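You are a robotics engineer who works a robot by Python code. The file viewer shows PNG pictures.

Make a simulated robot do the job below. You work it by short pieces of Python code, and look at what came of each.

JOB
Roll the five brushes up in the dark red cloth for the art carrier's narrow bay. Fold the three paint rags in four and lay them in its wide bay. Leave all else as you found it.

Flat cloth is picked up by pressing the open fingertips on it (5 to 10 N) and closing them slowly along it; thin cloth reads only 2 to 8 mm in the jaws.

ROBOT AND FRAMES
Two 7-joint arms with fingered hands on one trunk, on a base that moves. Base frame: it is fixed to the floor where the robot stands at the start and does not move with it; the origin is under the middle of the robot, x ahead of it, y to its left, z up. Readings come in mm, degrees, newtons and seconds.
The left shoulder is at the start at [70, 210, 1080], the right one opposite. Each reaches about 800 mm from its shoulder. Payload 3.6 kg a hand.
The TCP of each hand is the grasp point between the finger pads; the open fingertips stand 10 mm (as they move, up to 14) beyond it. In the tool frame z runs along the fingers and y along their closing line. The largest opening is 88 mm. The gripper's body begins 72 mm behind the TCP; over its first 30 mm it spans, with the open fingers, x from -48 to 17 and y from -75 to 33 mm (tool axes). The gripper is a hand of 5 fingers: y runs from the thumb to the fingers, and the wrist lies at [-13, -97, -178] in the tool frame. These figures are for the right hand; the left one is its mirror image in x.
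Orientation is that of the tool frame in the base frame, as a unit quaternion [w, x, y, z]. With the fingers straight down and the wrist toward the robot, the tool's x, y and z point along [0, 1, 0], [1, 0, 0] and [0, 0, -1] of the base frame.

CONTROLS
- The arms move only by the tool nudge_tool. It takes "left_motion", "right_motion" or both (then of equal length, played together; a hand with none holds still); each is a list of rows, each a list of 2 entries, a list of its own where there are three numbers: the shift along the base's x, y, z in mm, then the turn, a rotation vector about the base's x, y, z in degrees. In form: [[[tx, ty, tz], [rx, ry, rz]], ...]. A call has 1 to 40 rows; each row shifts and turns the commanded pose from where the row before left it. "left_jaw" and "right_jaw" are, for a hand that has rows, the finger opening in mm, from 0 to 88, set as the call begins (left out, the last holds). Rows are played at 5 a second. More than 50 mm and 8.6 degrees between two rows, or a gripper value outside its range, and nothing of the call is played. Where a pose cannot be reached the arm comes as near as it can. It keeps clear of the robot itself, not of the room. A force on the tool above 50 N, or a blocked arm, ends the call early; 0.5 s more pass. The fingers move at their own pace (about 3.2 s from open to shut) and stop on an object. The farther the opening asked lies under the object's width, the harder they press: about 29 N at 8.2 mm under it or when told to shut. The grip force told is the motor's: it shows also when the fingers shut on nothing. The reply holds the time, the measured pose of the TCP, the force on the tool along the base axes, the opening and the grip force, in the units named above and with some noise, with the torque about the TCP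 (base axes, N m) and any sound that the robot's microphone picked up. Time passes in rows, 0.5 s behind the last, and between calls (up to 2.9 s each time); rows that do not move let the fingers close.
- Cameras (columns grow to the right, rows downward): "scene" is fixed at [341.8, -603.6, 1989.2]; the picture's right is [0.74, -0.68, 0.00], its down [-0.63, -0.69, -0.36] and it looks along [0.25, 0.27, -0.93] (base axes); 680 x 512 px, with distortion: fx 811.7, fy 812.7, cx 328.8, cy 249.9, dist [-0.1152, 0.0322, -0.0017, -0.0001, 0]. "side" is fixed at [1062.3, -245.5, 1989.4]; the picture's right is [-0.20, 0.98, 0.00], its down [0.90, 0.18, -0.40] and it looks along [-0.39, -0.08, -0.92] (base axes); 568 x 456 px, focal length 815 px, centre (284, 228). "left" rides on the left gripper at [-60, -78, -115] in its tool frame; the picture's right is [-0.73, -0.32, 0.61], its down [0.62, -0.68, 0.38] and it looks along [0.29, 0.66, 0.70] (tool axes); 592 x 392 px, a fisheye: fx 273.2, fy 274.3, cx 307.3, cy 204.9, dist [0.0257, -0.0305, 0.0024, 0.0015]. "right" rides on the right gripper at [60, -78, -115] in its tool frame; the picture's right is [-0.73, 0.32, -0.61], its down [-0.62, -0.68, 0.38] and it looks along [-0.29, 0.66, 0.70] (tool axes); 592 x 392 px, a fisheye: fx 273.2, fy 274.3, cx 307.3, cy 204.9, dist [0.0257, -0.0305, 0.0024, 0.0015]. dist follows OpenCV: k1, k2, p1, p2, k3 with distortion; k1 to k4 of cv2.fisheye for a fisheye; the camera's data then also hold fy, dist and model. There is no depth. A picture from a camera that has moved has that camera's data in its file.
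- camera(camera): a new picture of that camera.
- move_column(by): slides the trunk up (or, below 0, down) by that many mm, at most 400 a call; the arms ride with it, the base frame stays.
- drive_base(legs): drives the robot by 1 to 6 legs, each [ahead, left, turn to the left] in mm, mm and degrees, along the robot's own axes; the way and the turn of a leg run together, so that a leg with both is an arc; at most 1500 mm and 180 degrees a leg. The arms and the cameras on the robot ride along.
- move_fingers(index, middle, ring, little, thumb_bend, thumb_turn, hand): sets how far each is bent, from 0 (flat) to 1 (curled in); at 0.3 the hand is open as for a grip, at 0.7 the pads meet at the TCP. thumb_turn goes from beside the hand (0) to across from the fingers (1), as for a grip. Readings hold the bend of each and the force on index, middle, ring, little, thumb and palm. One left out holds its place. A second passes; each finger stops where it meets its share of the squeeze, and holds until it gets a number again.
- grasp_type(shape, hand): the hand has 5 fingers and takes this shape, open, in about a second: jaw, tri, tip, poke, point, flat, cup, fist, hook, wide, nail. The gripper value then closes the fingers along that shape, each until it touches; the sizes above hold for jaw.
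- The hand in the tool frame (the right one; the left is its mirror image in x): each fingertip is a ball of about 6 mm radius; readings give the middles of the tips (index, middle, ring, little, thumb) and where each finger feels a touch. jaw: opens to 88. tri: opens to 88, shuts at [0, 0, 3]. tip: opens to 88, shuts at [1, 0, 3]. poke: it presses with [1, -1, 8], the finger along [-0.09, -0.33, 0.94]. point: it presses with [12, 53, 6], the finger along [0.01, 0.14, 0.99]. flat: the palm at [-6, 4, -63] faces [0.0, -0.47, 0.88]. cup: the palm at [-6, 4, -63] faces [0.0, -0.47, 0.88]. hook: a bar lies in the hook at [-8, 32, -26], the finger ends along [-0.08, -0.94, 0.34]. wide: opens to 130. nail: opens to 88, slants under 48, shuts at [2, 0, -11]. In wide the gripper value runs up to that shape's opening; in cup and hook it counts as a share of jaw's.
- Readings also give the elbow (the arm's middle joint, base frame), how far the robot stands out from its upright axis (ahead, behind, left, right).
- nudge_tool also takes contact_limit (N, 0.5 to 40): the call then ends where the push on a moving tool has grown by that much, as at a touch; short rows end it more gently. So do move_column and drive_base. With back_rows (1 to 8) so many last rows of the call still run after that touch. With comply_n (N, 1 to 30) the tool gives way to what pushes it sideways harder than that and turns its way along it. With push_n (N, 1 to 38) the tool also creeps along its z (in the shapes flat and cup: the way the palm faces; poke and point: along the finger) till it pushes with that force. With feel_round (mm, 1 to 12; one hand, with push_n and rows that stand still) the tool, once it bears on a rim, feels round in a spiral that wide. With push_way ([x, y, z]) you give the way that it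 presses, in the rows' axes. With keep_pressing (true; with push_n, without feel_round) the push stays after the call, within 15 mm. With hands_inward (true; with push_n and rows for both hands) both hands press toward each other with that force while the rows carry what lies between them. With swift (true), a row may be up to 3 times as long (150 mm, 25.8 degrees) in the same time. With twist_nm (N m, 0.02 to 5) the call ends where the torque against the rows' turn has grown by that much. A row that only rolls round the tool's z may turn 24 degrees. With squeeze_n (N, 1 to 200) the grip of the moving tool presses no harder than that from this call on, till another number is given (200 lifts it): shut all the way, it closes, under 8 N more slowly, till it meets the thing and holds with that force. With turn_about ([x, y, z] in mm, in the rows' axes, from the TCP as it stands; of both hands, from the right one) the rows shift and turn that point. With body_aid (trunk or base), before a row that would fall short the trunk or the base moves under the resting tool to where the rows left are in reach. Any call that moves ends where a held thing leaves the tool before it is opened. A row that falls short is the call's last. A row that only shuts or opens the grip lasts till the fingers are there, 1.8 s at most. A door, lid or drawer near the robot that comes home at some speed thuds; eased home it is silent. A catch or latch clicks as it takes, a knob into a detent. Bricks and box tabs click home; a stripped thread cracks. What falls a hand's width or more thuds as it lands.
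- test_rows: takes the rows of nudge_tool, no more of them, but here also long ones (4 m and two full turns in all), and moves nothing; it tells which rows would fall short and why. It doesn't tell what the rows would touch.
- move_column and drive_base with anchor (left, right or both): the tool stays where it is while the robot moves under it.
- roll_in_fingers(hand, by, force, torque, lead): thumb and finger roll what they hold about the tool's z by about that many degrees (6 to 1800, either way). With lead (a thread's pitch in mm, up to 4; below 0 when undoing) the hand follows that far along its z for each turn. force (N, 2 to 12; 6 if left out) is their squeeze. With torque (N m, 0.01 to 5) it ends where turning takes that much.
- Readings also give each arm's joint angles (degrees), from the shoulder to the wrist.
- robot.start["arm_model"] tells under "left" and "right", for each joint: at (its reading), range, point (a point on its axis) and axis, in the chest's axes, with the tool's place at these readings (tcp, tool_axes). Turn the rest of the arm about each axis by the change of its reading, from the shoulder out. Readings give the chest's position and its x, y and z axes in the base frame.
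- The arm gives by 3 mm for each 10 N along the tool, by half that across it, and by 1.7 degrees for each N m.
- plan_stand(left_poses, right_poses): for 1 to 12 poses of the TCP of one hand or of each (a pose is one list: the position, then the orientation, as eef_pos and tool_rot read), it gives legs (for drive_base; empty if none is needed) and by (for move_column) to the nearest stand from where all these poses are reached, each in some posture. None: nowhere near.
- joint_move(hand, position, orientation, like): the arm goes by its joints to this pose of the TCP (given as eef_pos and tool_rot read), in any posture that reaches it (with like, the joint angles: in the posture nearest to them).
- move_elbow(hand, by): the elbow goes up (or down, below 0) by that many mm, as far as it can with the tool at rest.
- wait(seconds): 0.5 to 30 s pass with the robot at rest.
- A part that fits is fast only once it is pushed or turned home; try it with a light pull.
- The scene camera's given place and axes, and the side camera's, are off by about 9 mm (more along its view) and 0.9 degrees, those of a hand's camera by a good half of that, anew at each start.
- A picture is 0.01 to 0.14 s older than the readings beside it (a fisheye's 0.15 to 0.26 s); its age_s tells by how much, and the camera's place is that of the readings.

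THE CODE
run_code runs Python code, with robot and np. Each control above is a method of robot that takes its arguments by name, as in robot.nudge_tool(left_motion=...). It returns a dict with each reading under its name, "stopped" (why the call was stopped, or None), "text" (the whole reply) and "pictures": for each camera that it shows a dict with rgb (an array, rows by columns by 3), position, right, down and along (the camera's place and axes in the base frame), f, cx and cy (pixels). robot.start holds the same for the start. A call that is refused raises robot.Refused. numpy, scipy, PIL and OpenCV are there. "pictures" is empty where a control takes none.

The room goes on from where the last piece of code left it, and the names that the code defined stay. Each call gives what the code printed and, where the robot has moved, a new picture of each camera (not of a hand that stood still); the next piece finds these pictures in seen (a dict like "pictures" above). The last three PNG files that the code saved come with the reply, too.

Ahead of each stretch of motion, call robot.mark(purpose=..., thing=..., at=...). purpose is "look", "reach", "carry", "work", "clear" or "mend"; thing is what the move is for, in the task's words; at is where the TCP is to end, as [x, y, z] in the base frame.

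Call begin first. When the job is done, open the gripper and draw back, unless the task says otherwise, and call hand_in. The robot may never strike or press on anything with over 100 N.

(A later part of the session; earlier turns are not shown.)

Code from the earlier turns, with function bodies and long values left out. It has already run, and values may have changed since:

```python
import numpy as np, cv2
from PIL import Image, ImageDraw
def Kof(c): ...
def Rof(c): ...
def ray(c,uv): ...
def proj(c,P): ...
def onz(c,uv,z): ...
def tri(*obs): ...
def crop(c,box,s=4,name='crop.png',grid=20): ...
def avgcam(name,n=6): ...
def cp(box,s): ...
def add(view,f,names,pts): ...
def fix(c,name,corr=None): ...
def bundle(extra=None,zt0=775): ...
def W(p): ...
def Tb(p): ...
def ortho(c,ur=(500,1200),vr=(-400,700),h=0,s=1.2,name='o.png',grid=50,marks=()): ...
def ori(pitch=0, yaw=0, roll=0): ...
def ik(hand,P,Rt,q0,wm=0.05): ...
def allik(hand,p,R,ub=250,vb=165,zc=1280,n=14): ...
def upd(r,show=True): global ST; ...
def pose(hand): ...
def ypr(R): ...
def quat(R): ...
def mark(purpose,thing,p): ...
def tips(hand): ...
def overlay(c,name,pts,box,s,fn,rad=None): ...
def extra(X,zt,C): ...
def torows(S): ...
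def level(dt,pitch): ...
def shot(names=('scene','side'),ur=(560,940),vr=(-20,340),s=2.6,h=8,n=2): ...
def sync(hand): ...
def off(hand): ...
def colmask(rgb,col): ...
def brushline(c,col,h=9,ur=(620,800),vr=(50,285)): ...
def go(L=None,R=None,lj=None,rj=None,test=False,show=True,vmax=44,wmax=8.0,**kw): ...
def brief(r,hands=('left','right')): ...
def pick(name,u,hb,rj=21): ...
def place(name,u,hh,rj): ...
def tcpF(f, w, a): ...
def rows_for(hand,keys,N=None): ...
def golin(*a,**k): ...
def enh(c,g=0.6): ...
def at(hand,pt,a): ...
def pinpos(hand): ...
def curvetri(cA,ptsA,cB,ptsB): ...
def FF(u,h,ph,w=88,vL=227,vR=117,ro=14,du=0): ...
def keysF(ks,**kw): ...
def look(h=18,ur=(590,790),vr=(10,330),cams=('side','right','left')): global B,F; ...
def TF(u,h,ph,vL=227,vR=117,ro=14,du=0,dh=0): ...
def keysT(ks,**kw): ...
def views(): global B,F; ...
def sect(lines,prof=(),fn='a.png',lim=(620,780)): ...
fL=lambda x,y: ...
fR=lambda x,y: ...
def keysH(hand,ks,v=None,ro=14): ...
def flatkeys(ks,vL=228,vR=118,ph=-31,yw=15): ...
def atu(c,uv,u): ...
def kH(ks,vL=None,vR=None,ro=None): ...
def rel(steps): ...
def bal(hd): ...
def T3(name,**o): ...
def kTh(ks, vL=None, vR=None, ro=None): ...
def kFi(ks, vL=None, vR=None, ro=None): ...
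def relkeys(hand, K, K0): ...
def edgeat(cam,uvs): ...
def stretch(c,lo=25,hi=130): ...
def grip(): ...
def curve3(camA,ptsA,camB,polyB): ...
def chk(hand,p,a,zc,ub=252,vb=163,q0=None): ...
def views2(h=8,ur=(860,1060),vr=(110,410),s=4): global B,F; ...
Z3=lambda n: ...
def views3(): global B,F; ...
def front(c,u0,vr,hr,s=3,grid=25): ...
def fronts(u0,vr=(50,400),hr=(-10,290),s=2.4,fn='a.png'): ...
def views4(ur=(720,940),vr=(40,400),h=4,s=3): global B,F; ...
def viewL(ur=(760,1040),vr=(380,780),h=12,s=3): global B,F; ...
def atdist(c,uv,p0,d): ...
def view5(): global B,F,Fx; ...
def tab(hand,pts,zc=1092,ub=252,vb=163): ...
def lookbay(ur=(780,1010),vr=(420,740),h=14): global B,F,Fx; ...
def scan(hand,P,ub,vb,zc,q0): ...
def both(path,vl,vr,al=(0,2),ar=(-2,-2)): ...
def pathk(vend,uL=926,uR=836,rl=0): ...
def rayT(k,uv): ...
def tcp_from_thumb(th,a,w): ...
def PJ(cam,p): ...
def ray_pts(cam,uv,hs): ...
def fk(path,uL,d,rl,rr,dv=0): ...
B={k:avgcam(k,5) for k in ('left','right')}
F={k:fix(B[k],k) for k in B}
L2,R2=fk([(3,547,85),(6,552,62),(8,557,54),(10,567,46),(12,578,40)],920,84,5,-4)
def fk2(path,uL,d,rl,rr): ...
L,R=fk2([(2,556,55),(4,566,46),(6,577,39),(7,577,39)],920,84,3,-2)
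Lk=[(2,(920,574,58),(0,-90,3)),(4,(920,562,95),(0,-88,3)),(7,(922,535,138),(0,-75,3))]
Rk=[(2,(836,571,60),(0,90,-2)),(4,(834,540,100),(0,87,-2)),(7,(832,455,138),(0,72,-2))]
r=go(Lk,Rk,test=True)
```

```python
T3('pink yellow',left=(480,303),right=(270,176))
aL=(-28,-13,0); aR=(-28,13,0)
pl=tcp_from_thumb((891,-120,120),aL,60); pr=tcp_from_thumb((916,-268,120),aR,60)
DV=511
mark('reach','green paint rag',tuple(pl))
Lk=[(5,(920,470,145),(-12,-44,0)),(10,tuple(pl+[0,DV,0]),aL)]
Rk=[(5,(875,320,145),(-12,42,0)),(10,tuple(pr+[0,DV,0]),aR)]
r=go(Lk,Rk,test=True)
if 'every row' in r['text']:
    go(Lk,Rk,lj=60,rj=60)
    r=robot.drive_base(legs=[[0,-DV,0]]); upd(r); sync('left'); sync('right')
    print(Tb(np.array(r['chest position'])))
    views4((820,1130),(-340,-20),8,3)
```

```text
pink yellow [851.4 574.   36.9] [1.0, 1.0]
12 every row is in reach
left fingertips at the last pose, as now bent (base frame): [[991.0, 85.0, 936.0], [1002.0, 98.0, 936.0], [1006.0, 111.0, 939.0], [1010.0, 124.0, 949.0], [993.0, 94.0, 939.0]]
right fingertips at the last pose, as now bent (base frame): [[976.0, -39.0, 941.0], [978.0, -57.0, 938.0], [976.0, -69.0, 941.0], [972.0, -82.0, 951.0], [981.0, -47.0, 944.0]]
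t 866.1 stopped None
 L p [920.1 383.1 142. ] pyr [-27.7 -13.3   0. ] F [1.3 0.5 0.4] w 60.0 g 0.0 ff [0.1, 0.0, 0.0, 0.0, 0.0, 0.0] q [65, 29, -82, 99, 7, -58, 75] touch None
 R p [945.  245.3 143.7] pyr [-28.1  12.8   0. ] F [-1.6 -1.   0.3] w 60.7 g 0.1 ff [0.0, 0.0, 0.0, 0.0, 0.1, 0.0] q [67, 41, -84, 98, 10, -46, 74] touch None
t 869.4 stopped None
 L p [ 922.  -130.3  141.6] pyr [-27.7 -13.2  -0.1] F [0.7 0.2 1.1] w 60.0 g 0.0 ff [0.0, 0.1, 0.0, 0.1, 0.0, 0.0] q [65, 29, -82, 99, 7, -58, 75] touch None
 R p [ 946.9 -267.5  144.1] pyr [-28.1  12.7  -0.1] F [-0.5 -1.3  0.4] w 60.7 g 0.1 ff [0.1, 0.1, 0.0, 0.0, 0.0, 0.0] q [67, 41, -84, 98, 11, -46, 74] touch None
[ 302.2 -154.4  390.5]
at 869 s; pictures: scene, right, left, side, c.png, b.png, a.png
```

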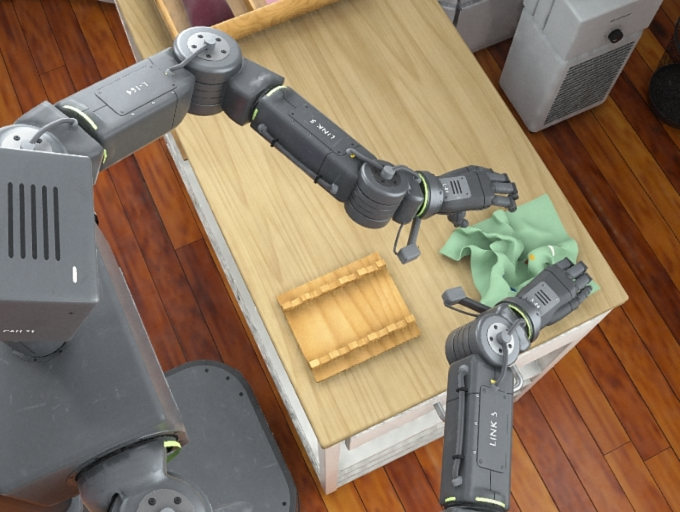

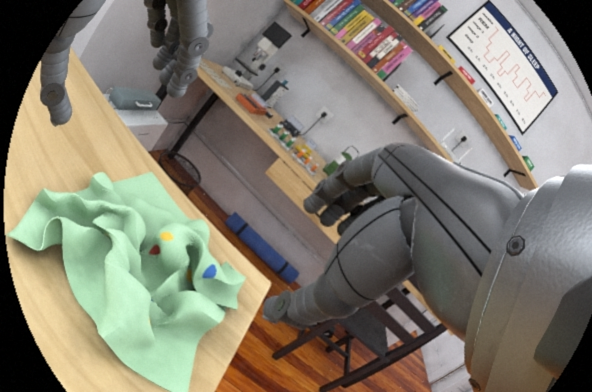

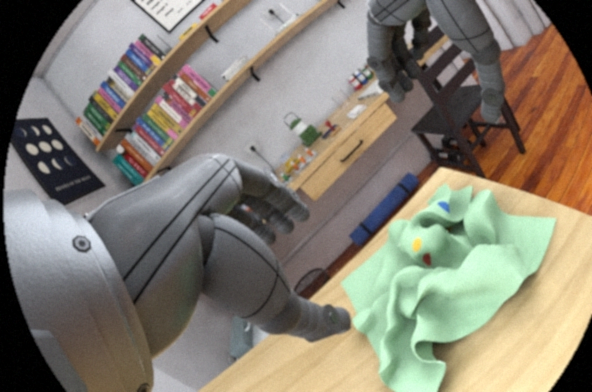

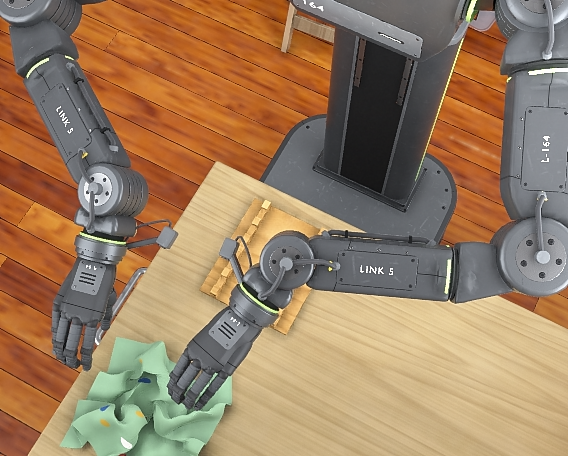

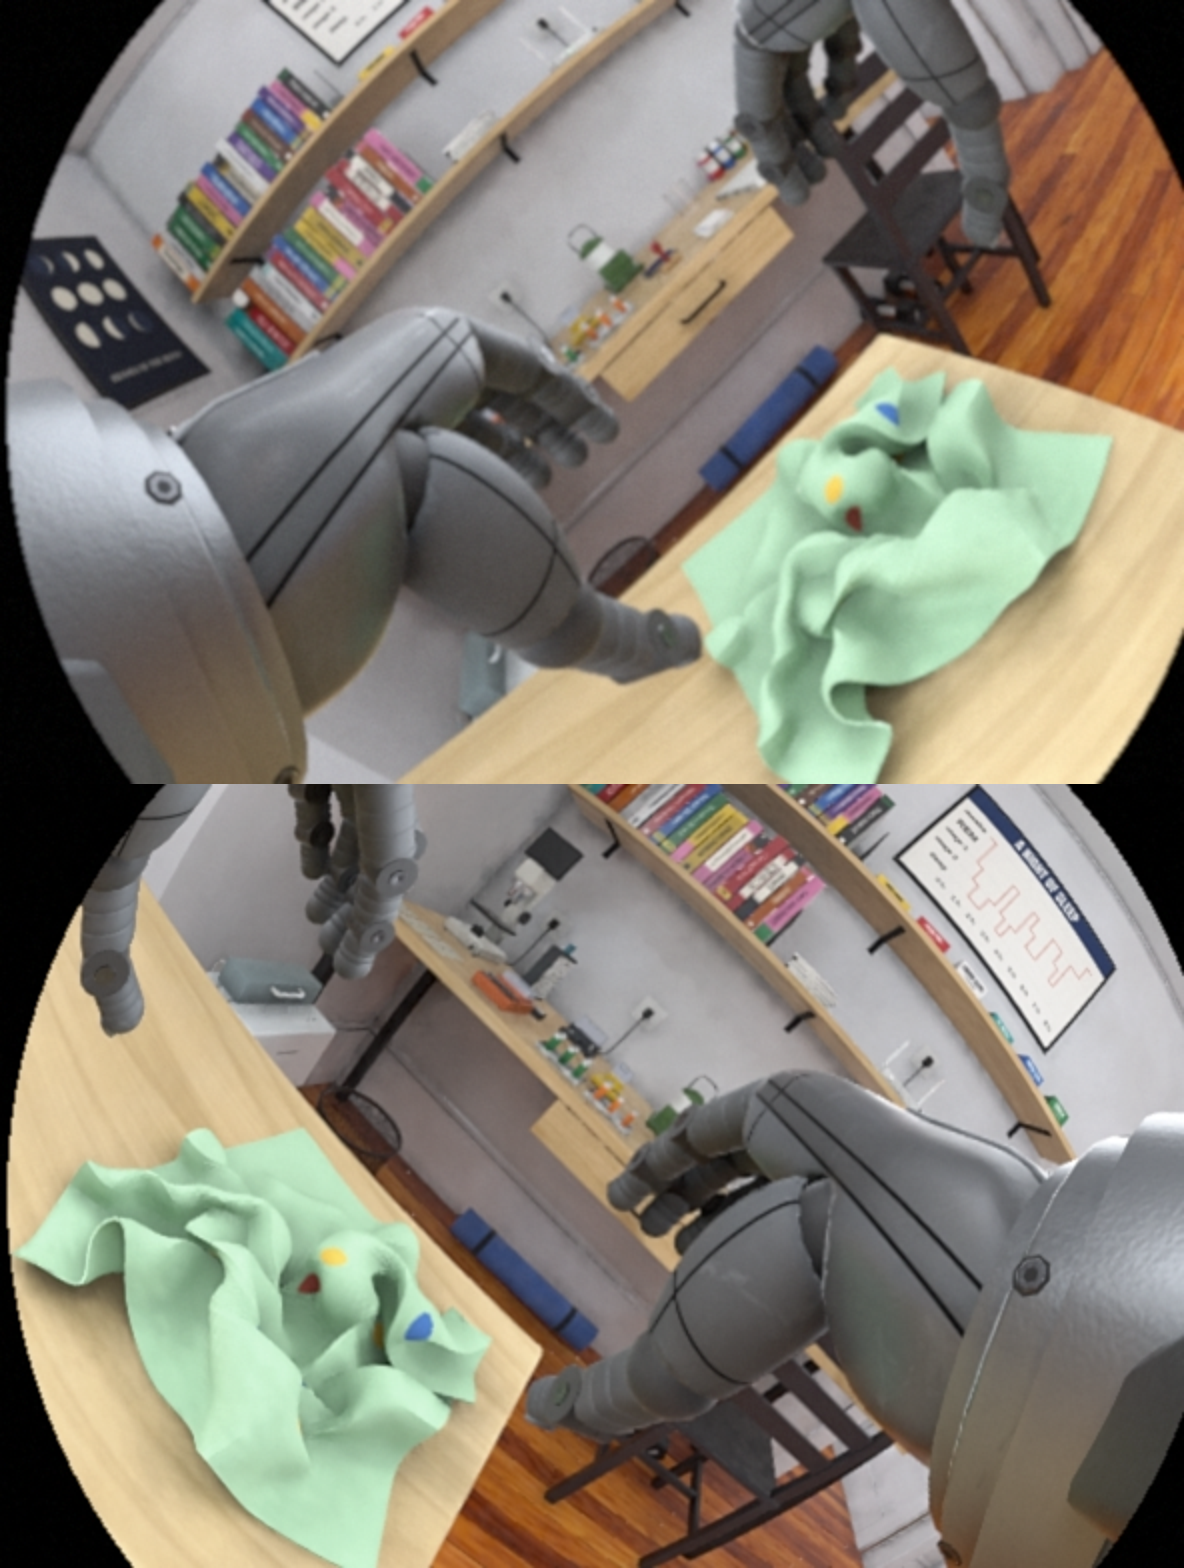

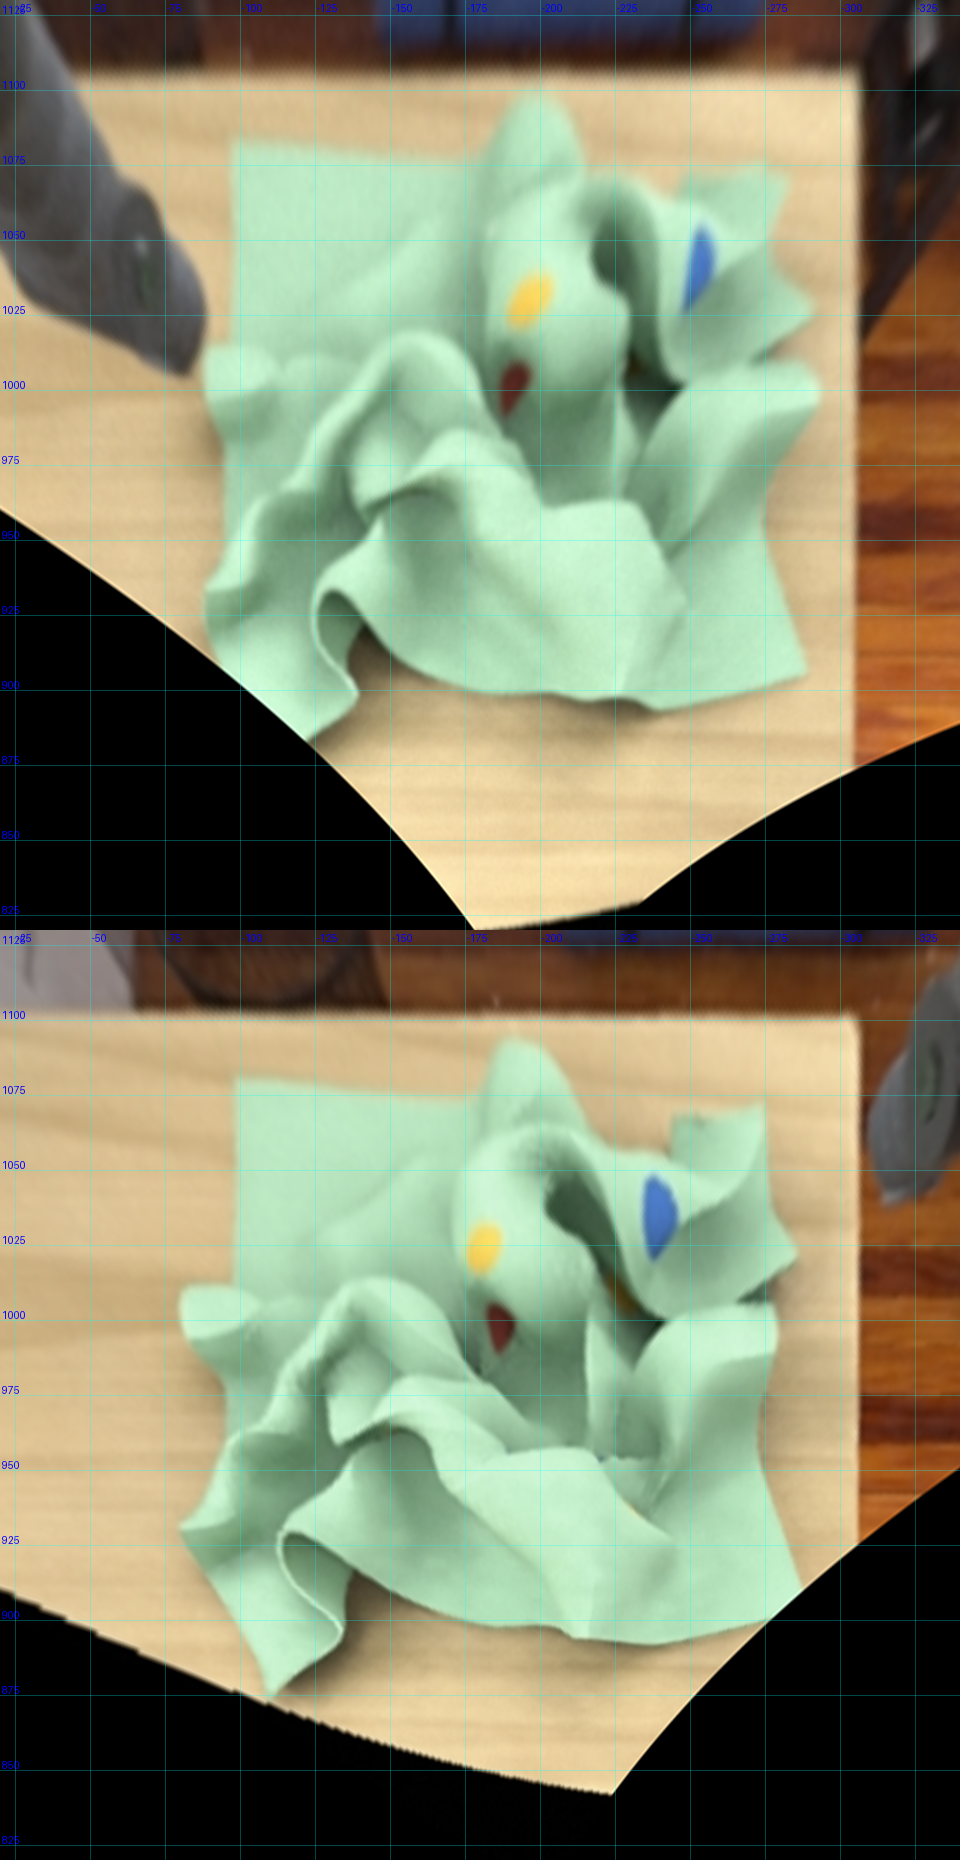

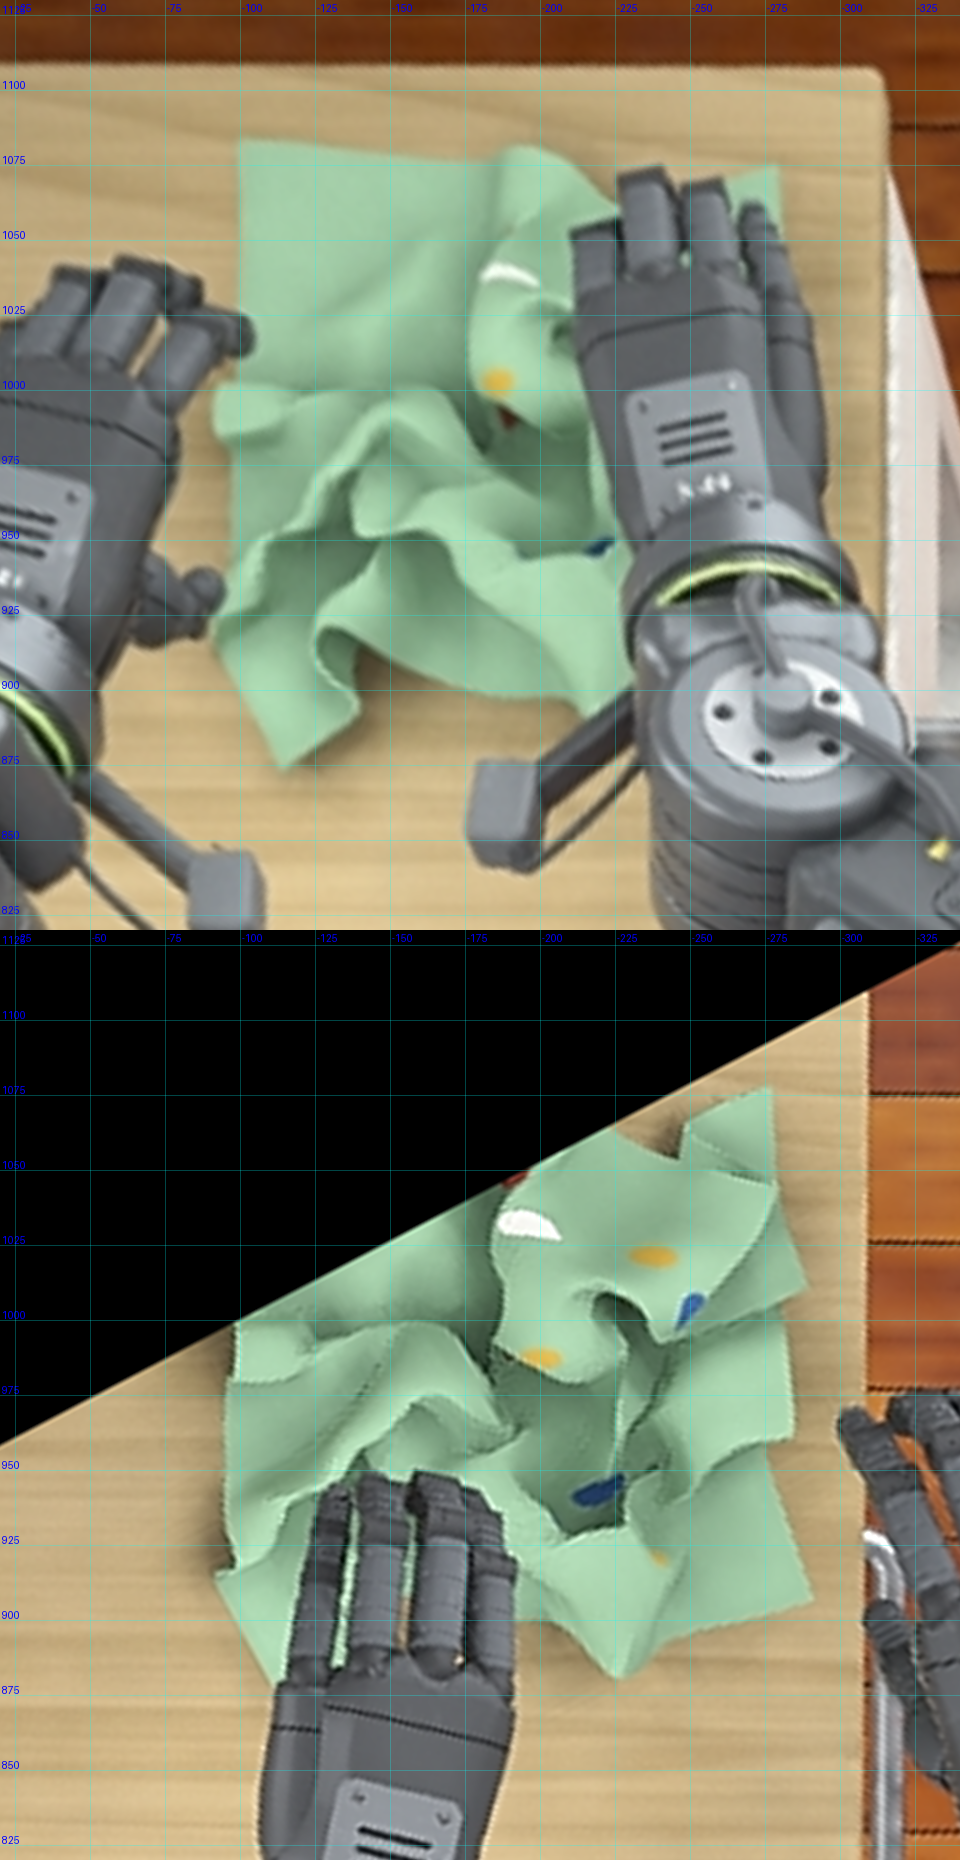

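```python
pl=tcp_from_thumb((891,-117,18),aL,60); pr=tcp_from_thumb((915,-268,17),aR,60)
mark('reach','green paint rag',tuple(pl))
Lk=[(3,tuple(pl+[0,0,35]),aL),(6,tuple(pl),aL),(7,tuple(pl),aL)]
Rk=[(3,tuple(pr+[0,0,35]),aR),(6,tuple(pr),aR),(7,tuple(pr),aR)]
# whole drag, tested ahead
pl2=tcp_from_thumb((826,-14,12),(-28,-5,0),60); pr2=tcp_from_thumb((826,-252,12),(-28,5,0),60)
r=go(Lk+[(15,tuple(pl2),(-28,-5,0))],Rk+[(15,tuple(pr2),(-28,5,0))],test=True)
if 'every row' in r['text']:
    go(Lk,Rk,lj=60,rj=60)
    print(tips('left')[-1],tips('right')[-1])
    views4((820,1130),(-340,-20),5,3)
```

```text
15 every row is in reach
left fingertips at the last pose, as now bent (base frame): [[841.0, -289.0, 844.0], [846.0, -276.0, 844.0], [850.0, -262.0, 846.0], [850.0, -249.0, 856.0], [783.0, -259.0, 810.0]]
right fingertips at the last pose, as now bent (base frame): [[777.0, -496.0, 844.0], [774.0, -510.0, 844.0], [769.0, -523.0, 846.0], [762.0, -534.0, 855.0], [713.0, -487.0, 809.0]]
t 871.0 stopped None
 L p [ 921.2 -125.    39.7] pyr [-28.2 -13.2  -0.1] F [ 0.4 -0.1  1.3] w 60.0 g 0.0 ff [0.0, 0.0, 0.1, 0.2, 0.0, 0.0] q [54, 26, -84, 87, -9, -48, 84] touch None
 R p [ 945.2 -262.1   38.4] pyr [-28.   13.2   0. ] F [-1.2 -1.   0.7] w 60.7 g 0.2 ff [0.0, 0.0, 0.0, 0.0, 0.0, 0.0] q [54, 35, -82, 86, -6, -38, 82] touch None
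[ 890.  -117.9   20.3] [ 914.5 -269.7   18.9]
at 871 s; pictures: scene, right, left, side, c.png, b.png, a.png
```

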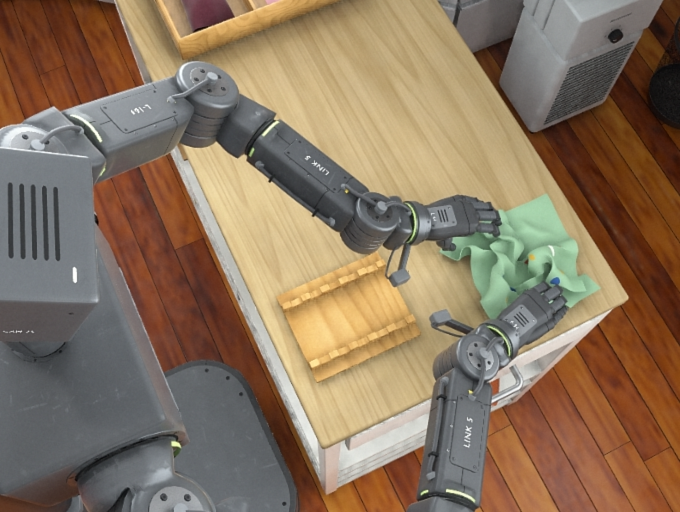

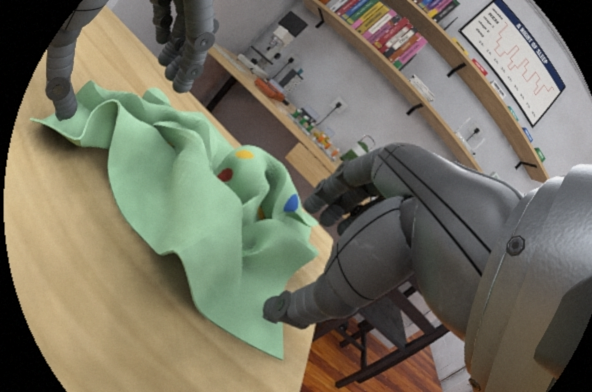

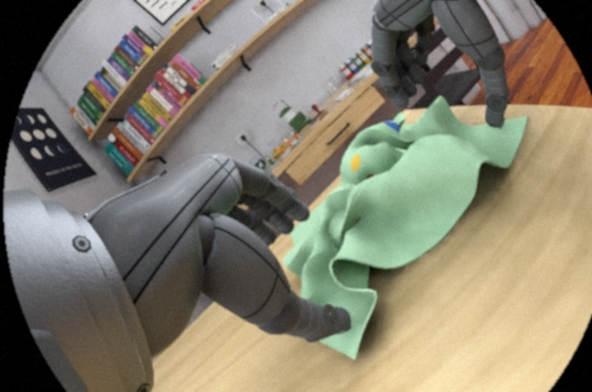

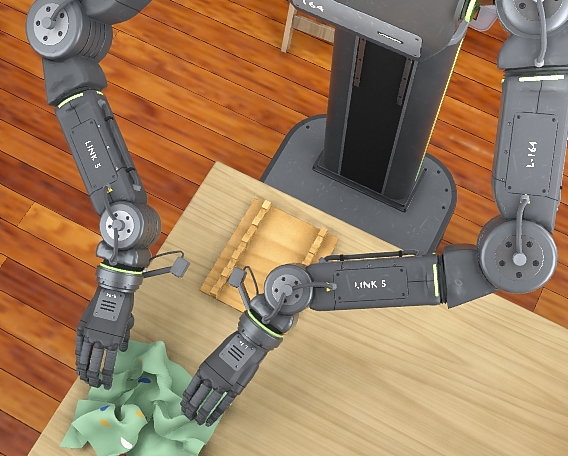

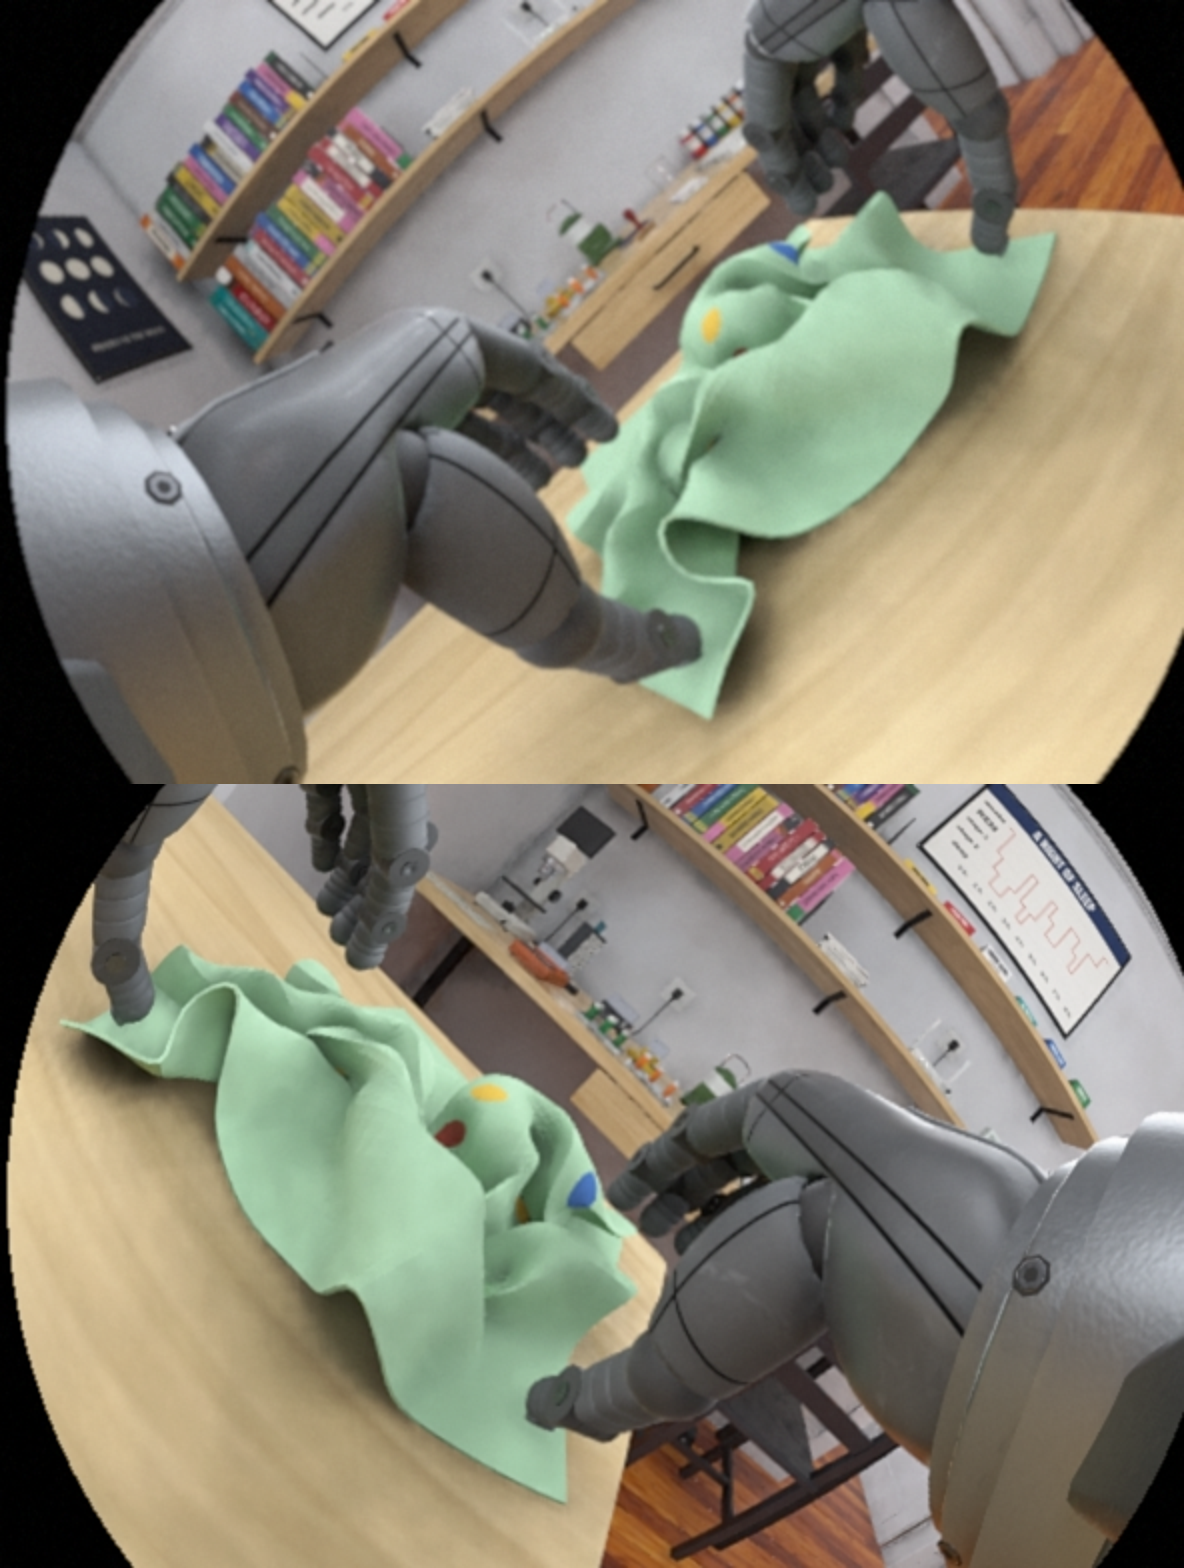

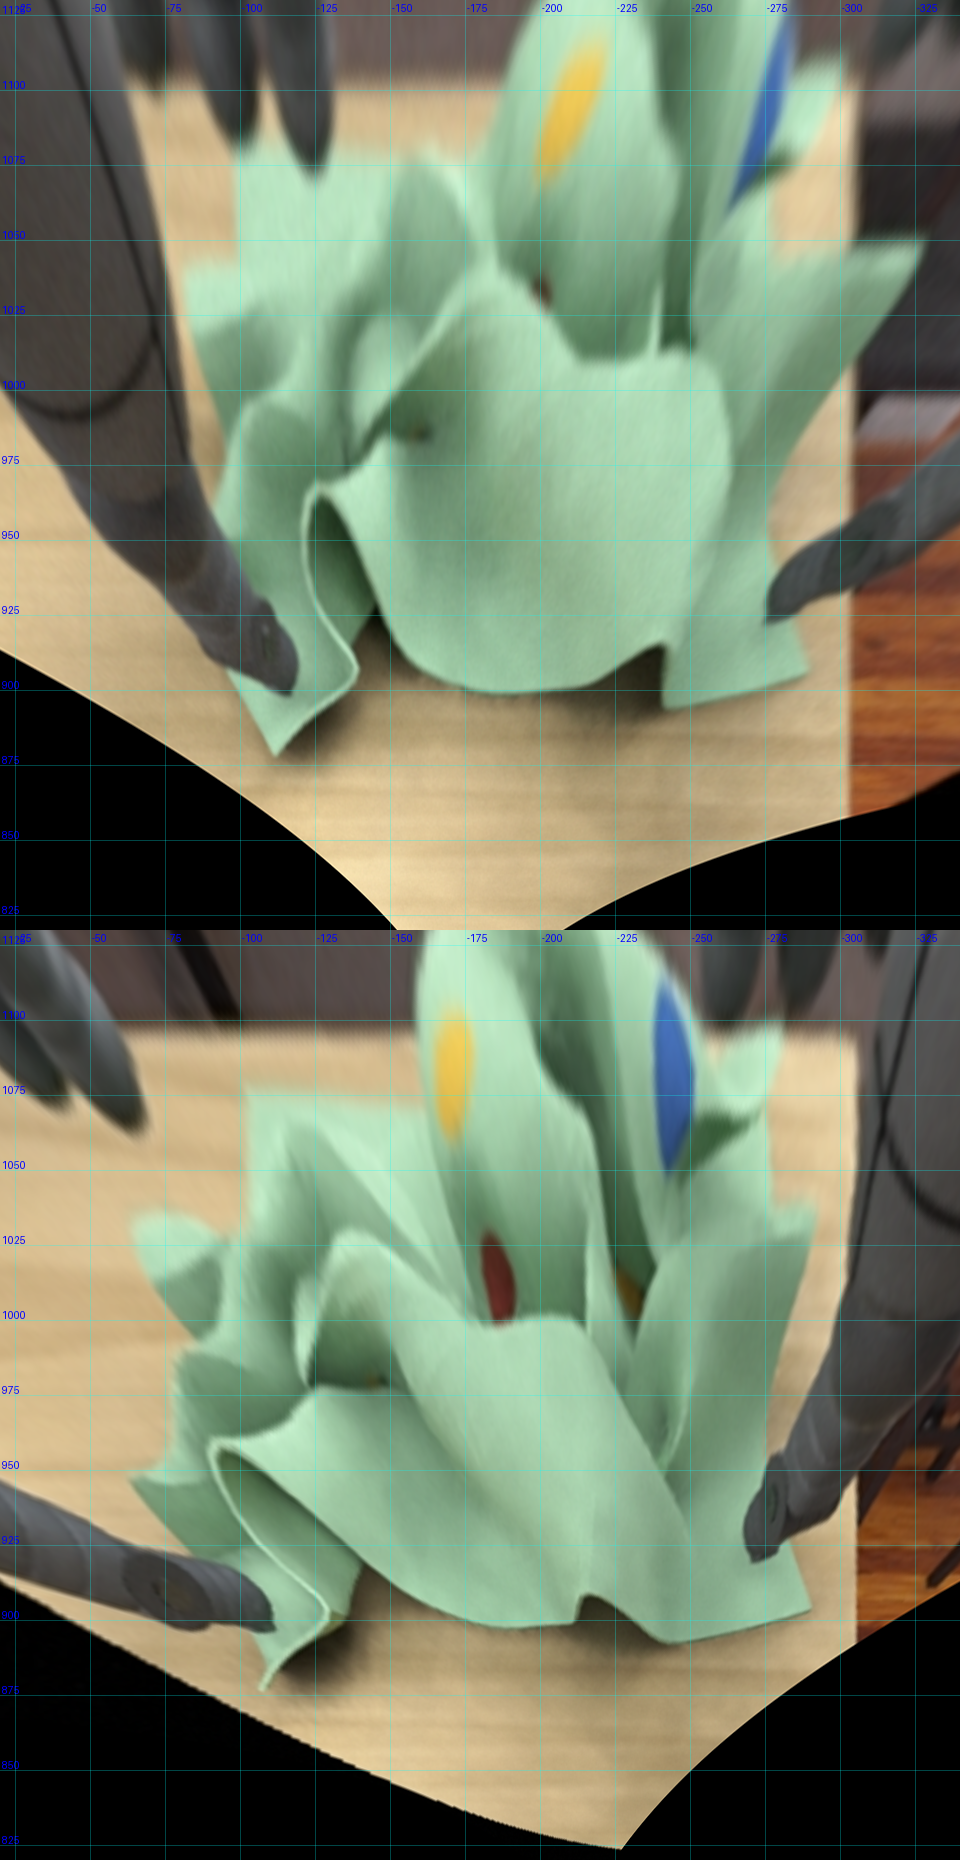

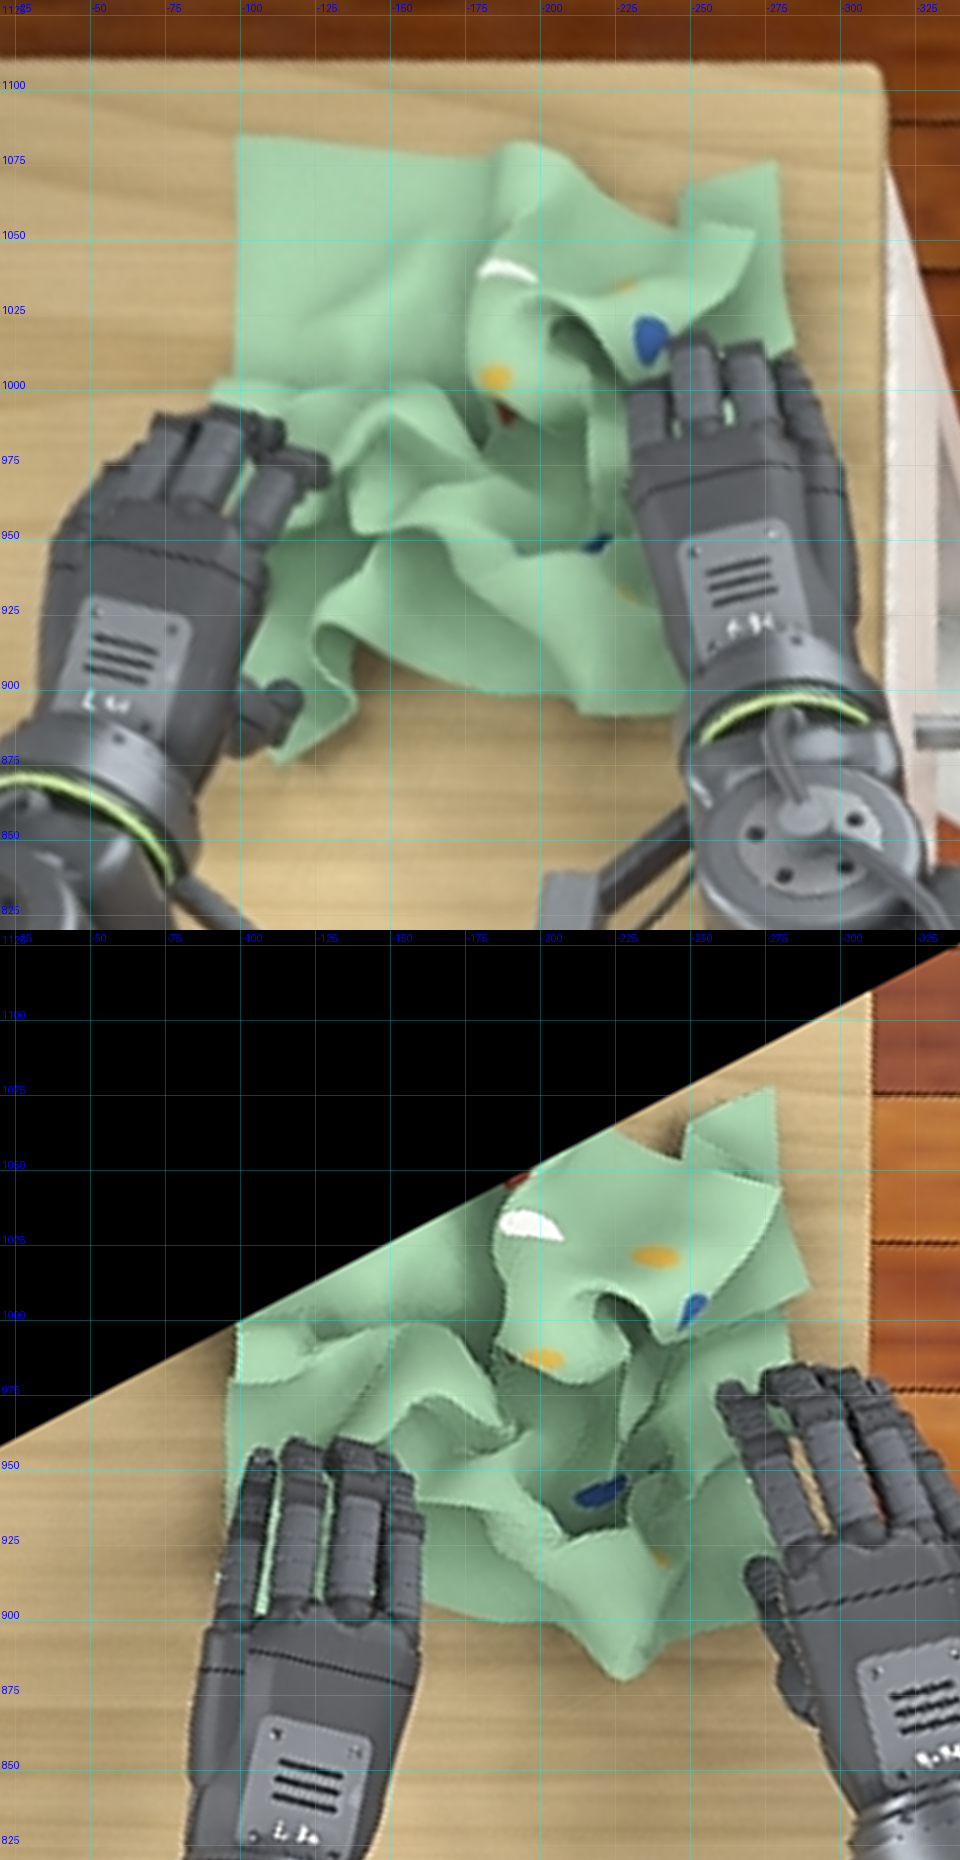

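```python
mark('work','green paint rag',tuple(pl2))
rows=rel([(0,0,-3),(0,0,-2.5),(0,0,-1.5)])+Z3(4)
r=robot.nudge_tool(left_motion=rows,right_motion=rows,left_jaw=60,right_jaw=60,push_n=5.5,push_way=[0,0,-1]); upd(r); sync('left'); sync('right')
print(r.get('left_mean force'),r.get('right_mean force')); print(tips('left')[-1],tips('right')[-1])
```

```text
t 873.0 stopped None
 L p [ 919.9 -124.7   31.9] pyr [-28.  -13.2  -0.1] F [1.1 0.5 5.4] w 58.8 g 0.0 ff [0.0, 0.0, 0.1, 0.0, 0.1, 0.1] q [54, 26, -84, 86, -10, -47, 84] touch None
 R p [ 944.  -262.4   31.5] pyr [-27.8  13.3  -0. ] F [-0.6 -1.8  5.9] w 58.8 g 0.1 ff [0.0, 0.0, 0.1, 0.0, 0.0, 0.1] q [54, 34, -81, 84, -7, -37, 82] touch None
[1.15, -0.09, 3.32] [-1.63, -0.98, 5.19]
[ 889.5 -117.    13.5] [ 914.9 -270.1   12.2]
at 873 s; pictures: scene, right, left, side
```

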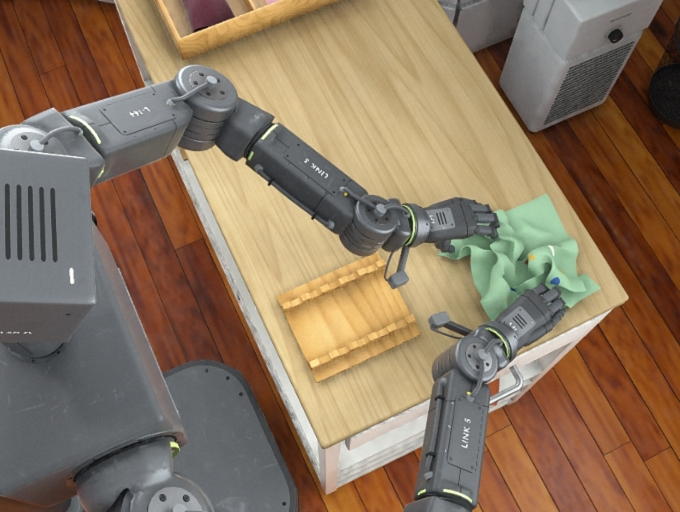

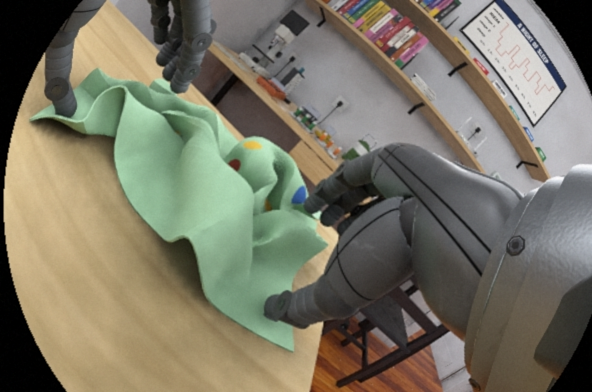

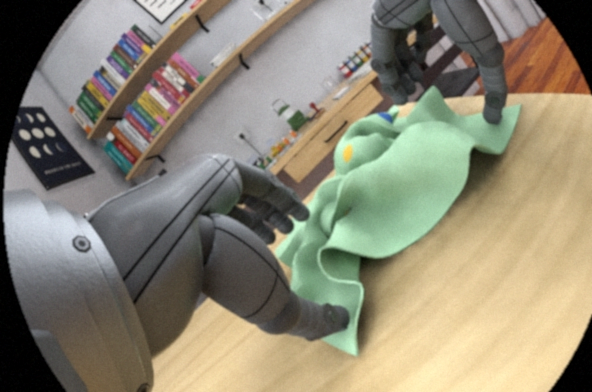

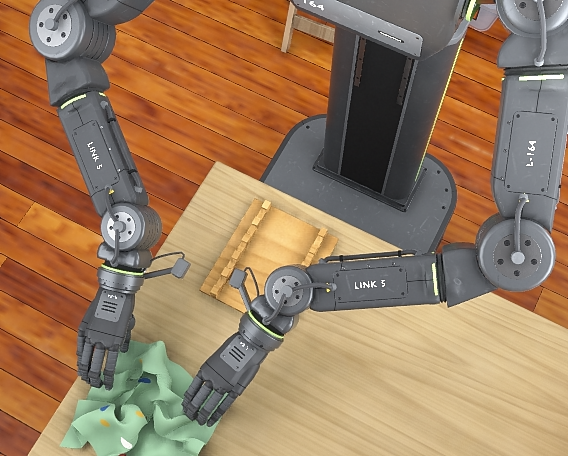

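```python
n=11
w=np.sin(np.linspace(0.35,np.pi-0.35,n)); w/=w.sum()
dl=np.array([828-889.5,-14+117,0]); dr=np.array([828-915,-250+270,0])
Lr=rel([tuple(dl*x) for x in w])+Z3(1); Rr=rel([tuple(dr*x) for x in w])+Z3(1)
t=robot.test_rows(left_motion=Lr,right_motion=Rr); print(t['text'][:100])
if 'every row' in t['text']:
    r=robot.nudge_tool(left_motion=Lr,right_motion=Rr,left_jaw=60,right_jaw=60,push_n=5.5,push_way=[0,0,-1]); upd(r); sync('left'); sync('right')
    print(tips('left')[-1],tips('right')[-1])
    views4((780,1130),(-340,40),3,2.5)
```

```text
every row is in reach
left fingertips at the last pose, as now bent (base frame): [[840.0, -298.0, 8
t 876.1 stopped None
 L p [859.1 -22.   32.6] pyr [-28.1 -12.9  -0.1] F [ 1.9 -2.   6.7] w 61.4 g 0.0 ff [0.1, 0.0, 0.0, 0.0, 0.0, 0.0] q [46, 47, -81, 105, -14, -45, 86] touch None
 R p [ 857.3 -242.3   31.8] pyr [-27.8  13.3  -0. ] F [ 0.3 -1.3  3.2] w 59.5 g 0.2 ff [0.0, 0.0, 0.0, 0.1, 0.0, 0.0] q [45, 40, -80, 104, -14, -51, 83] touch None
[828.4 -15.6  13.5] [ 824.9 -248.9   13.1]
at 876 s; pictures: scene, right, left, side, c.png, b.png, a.png
```

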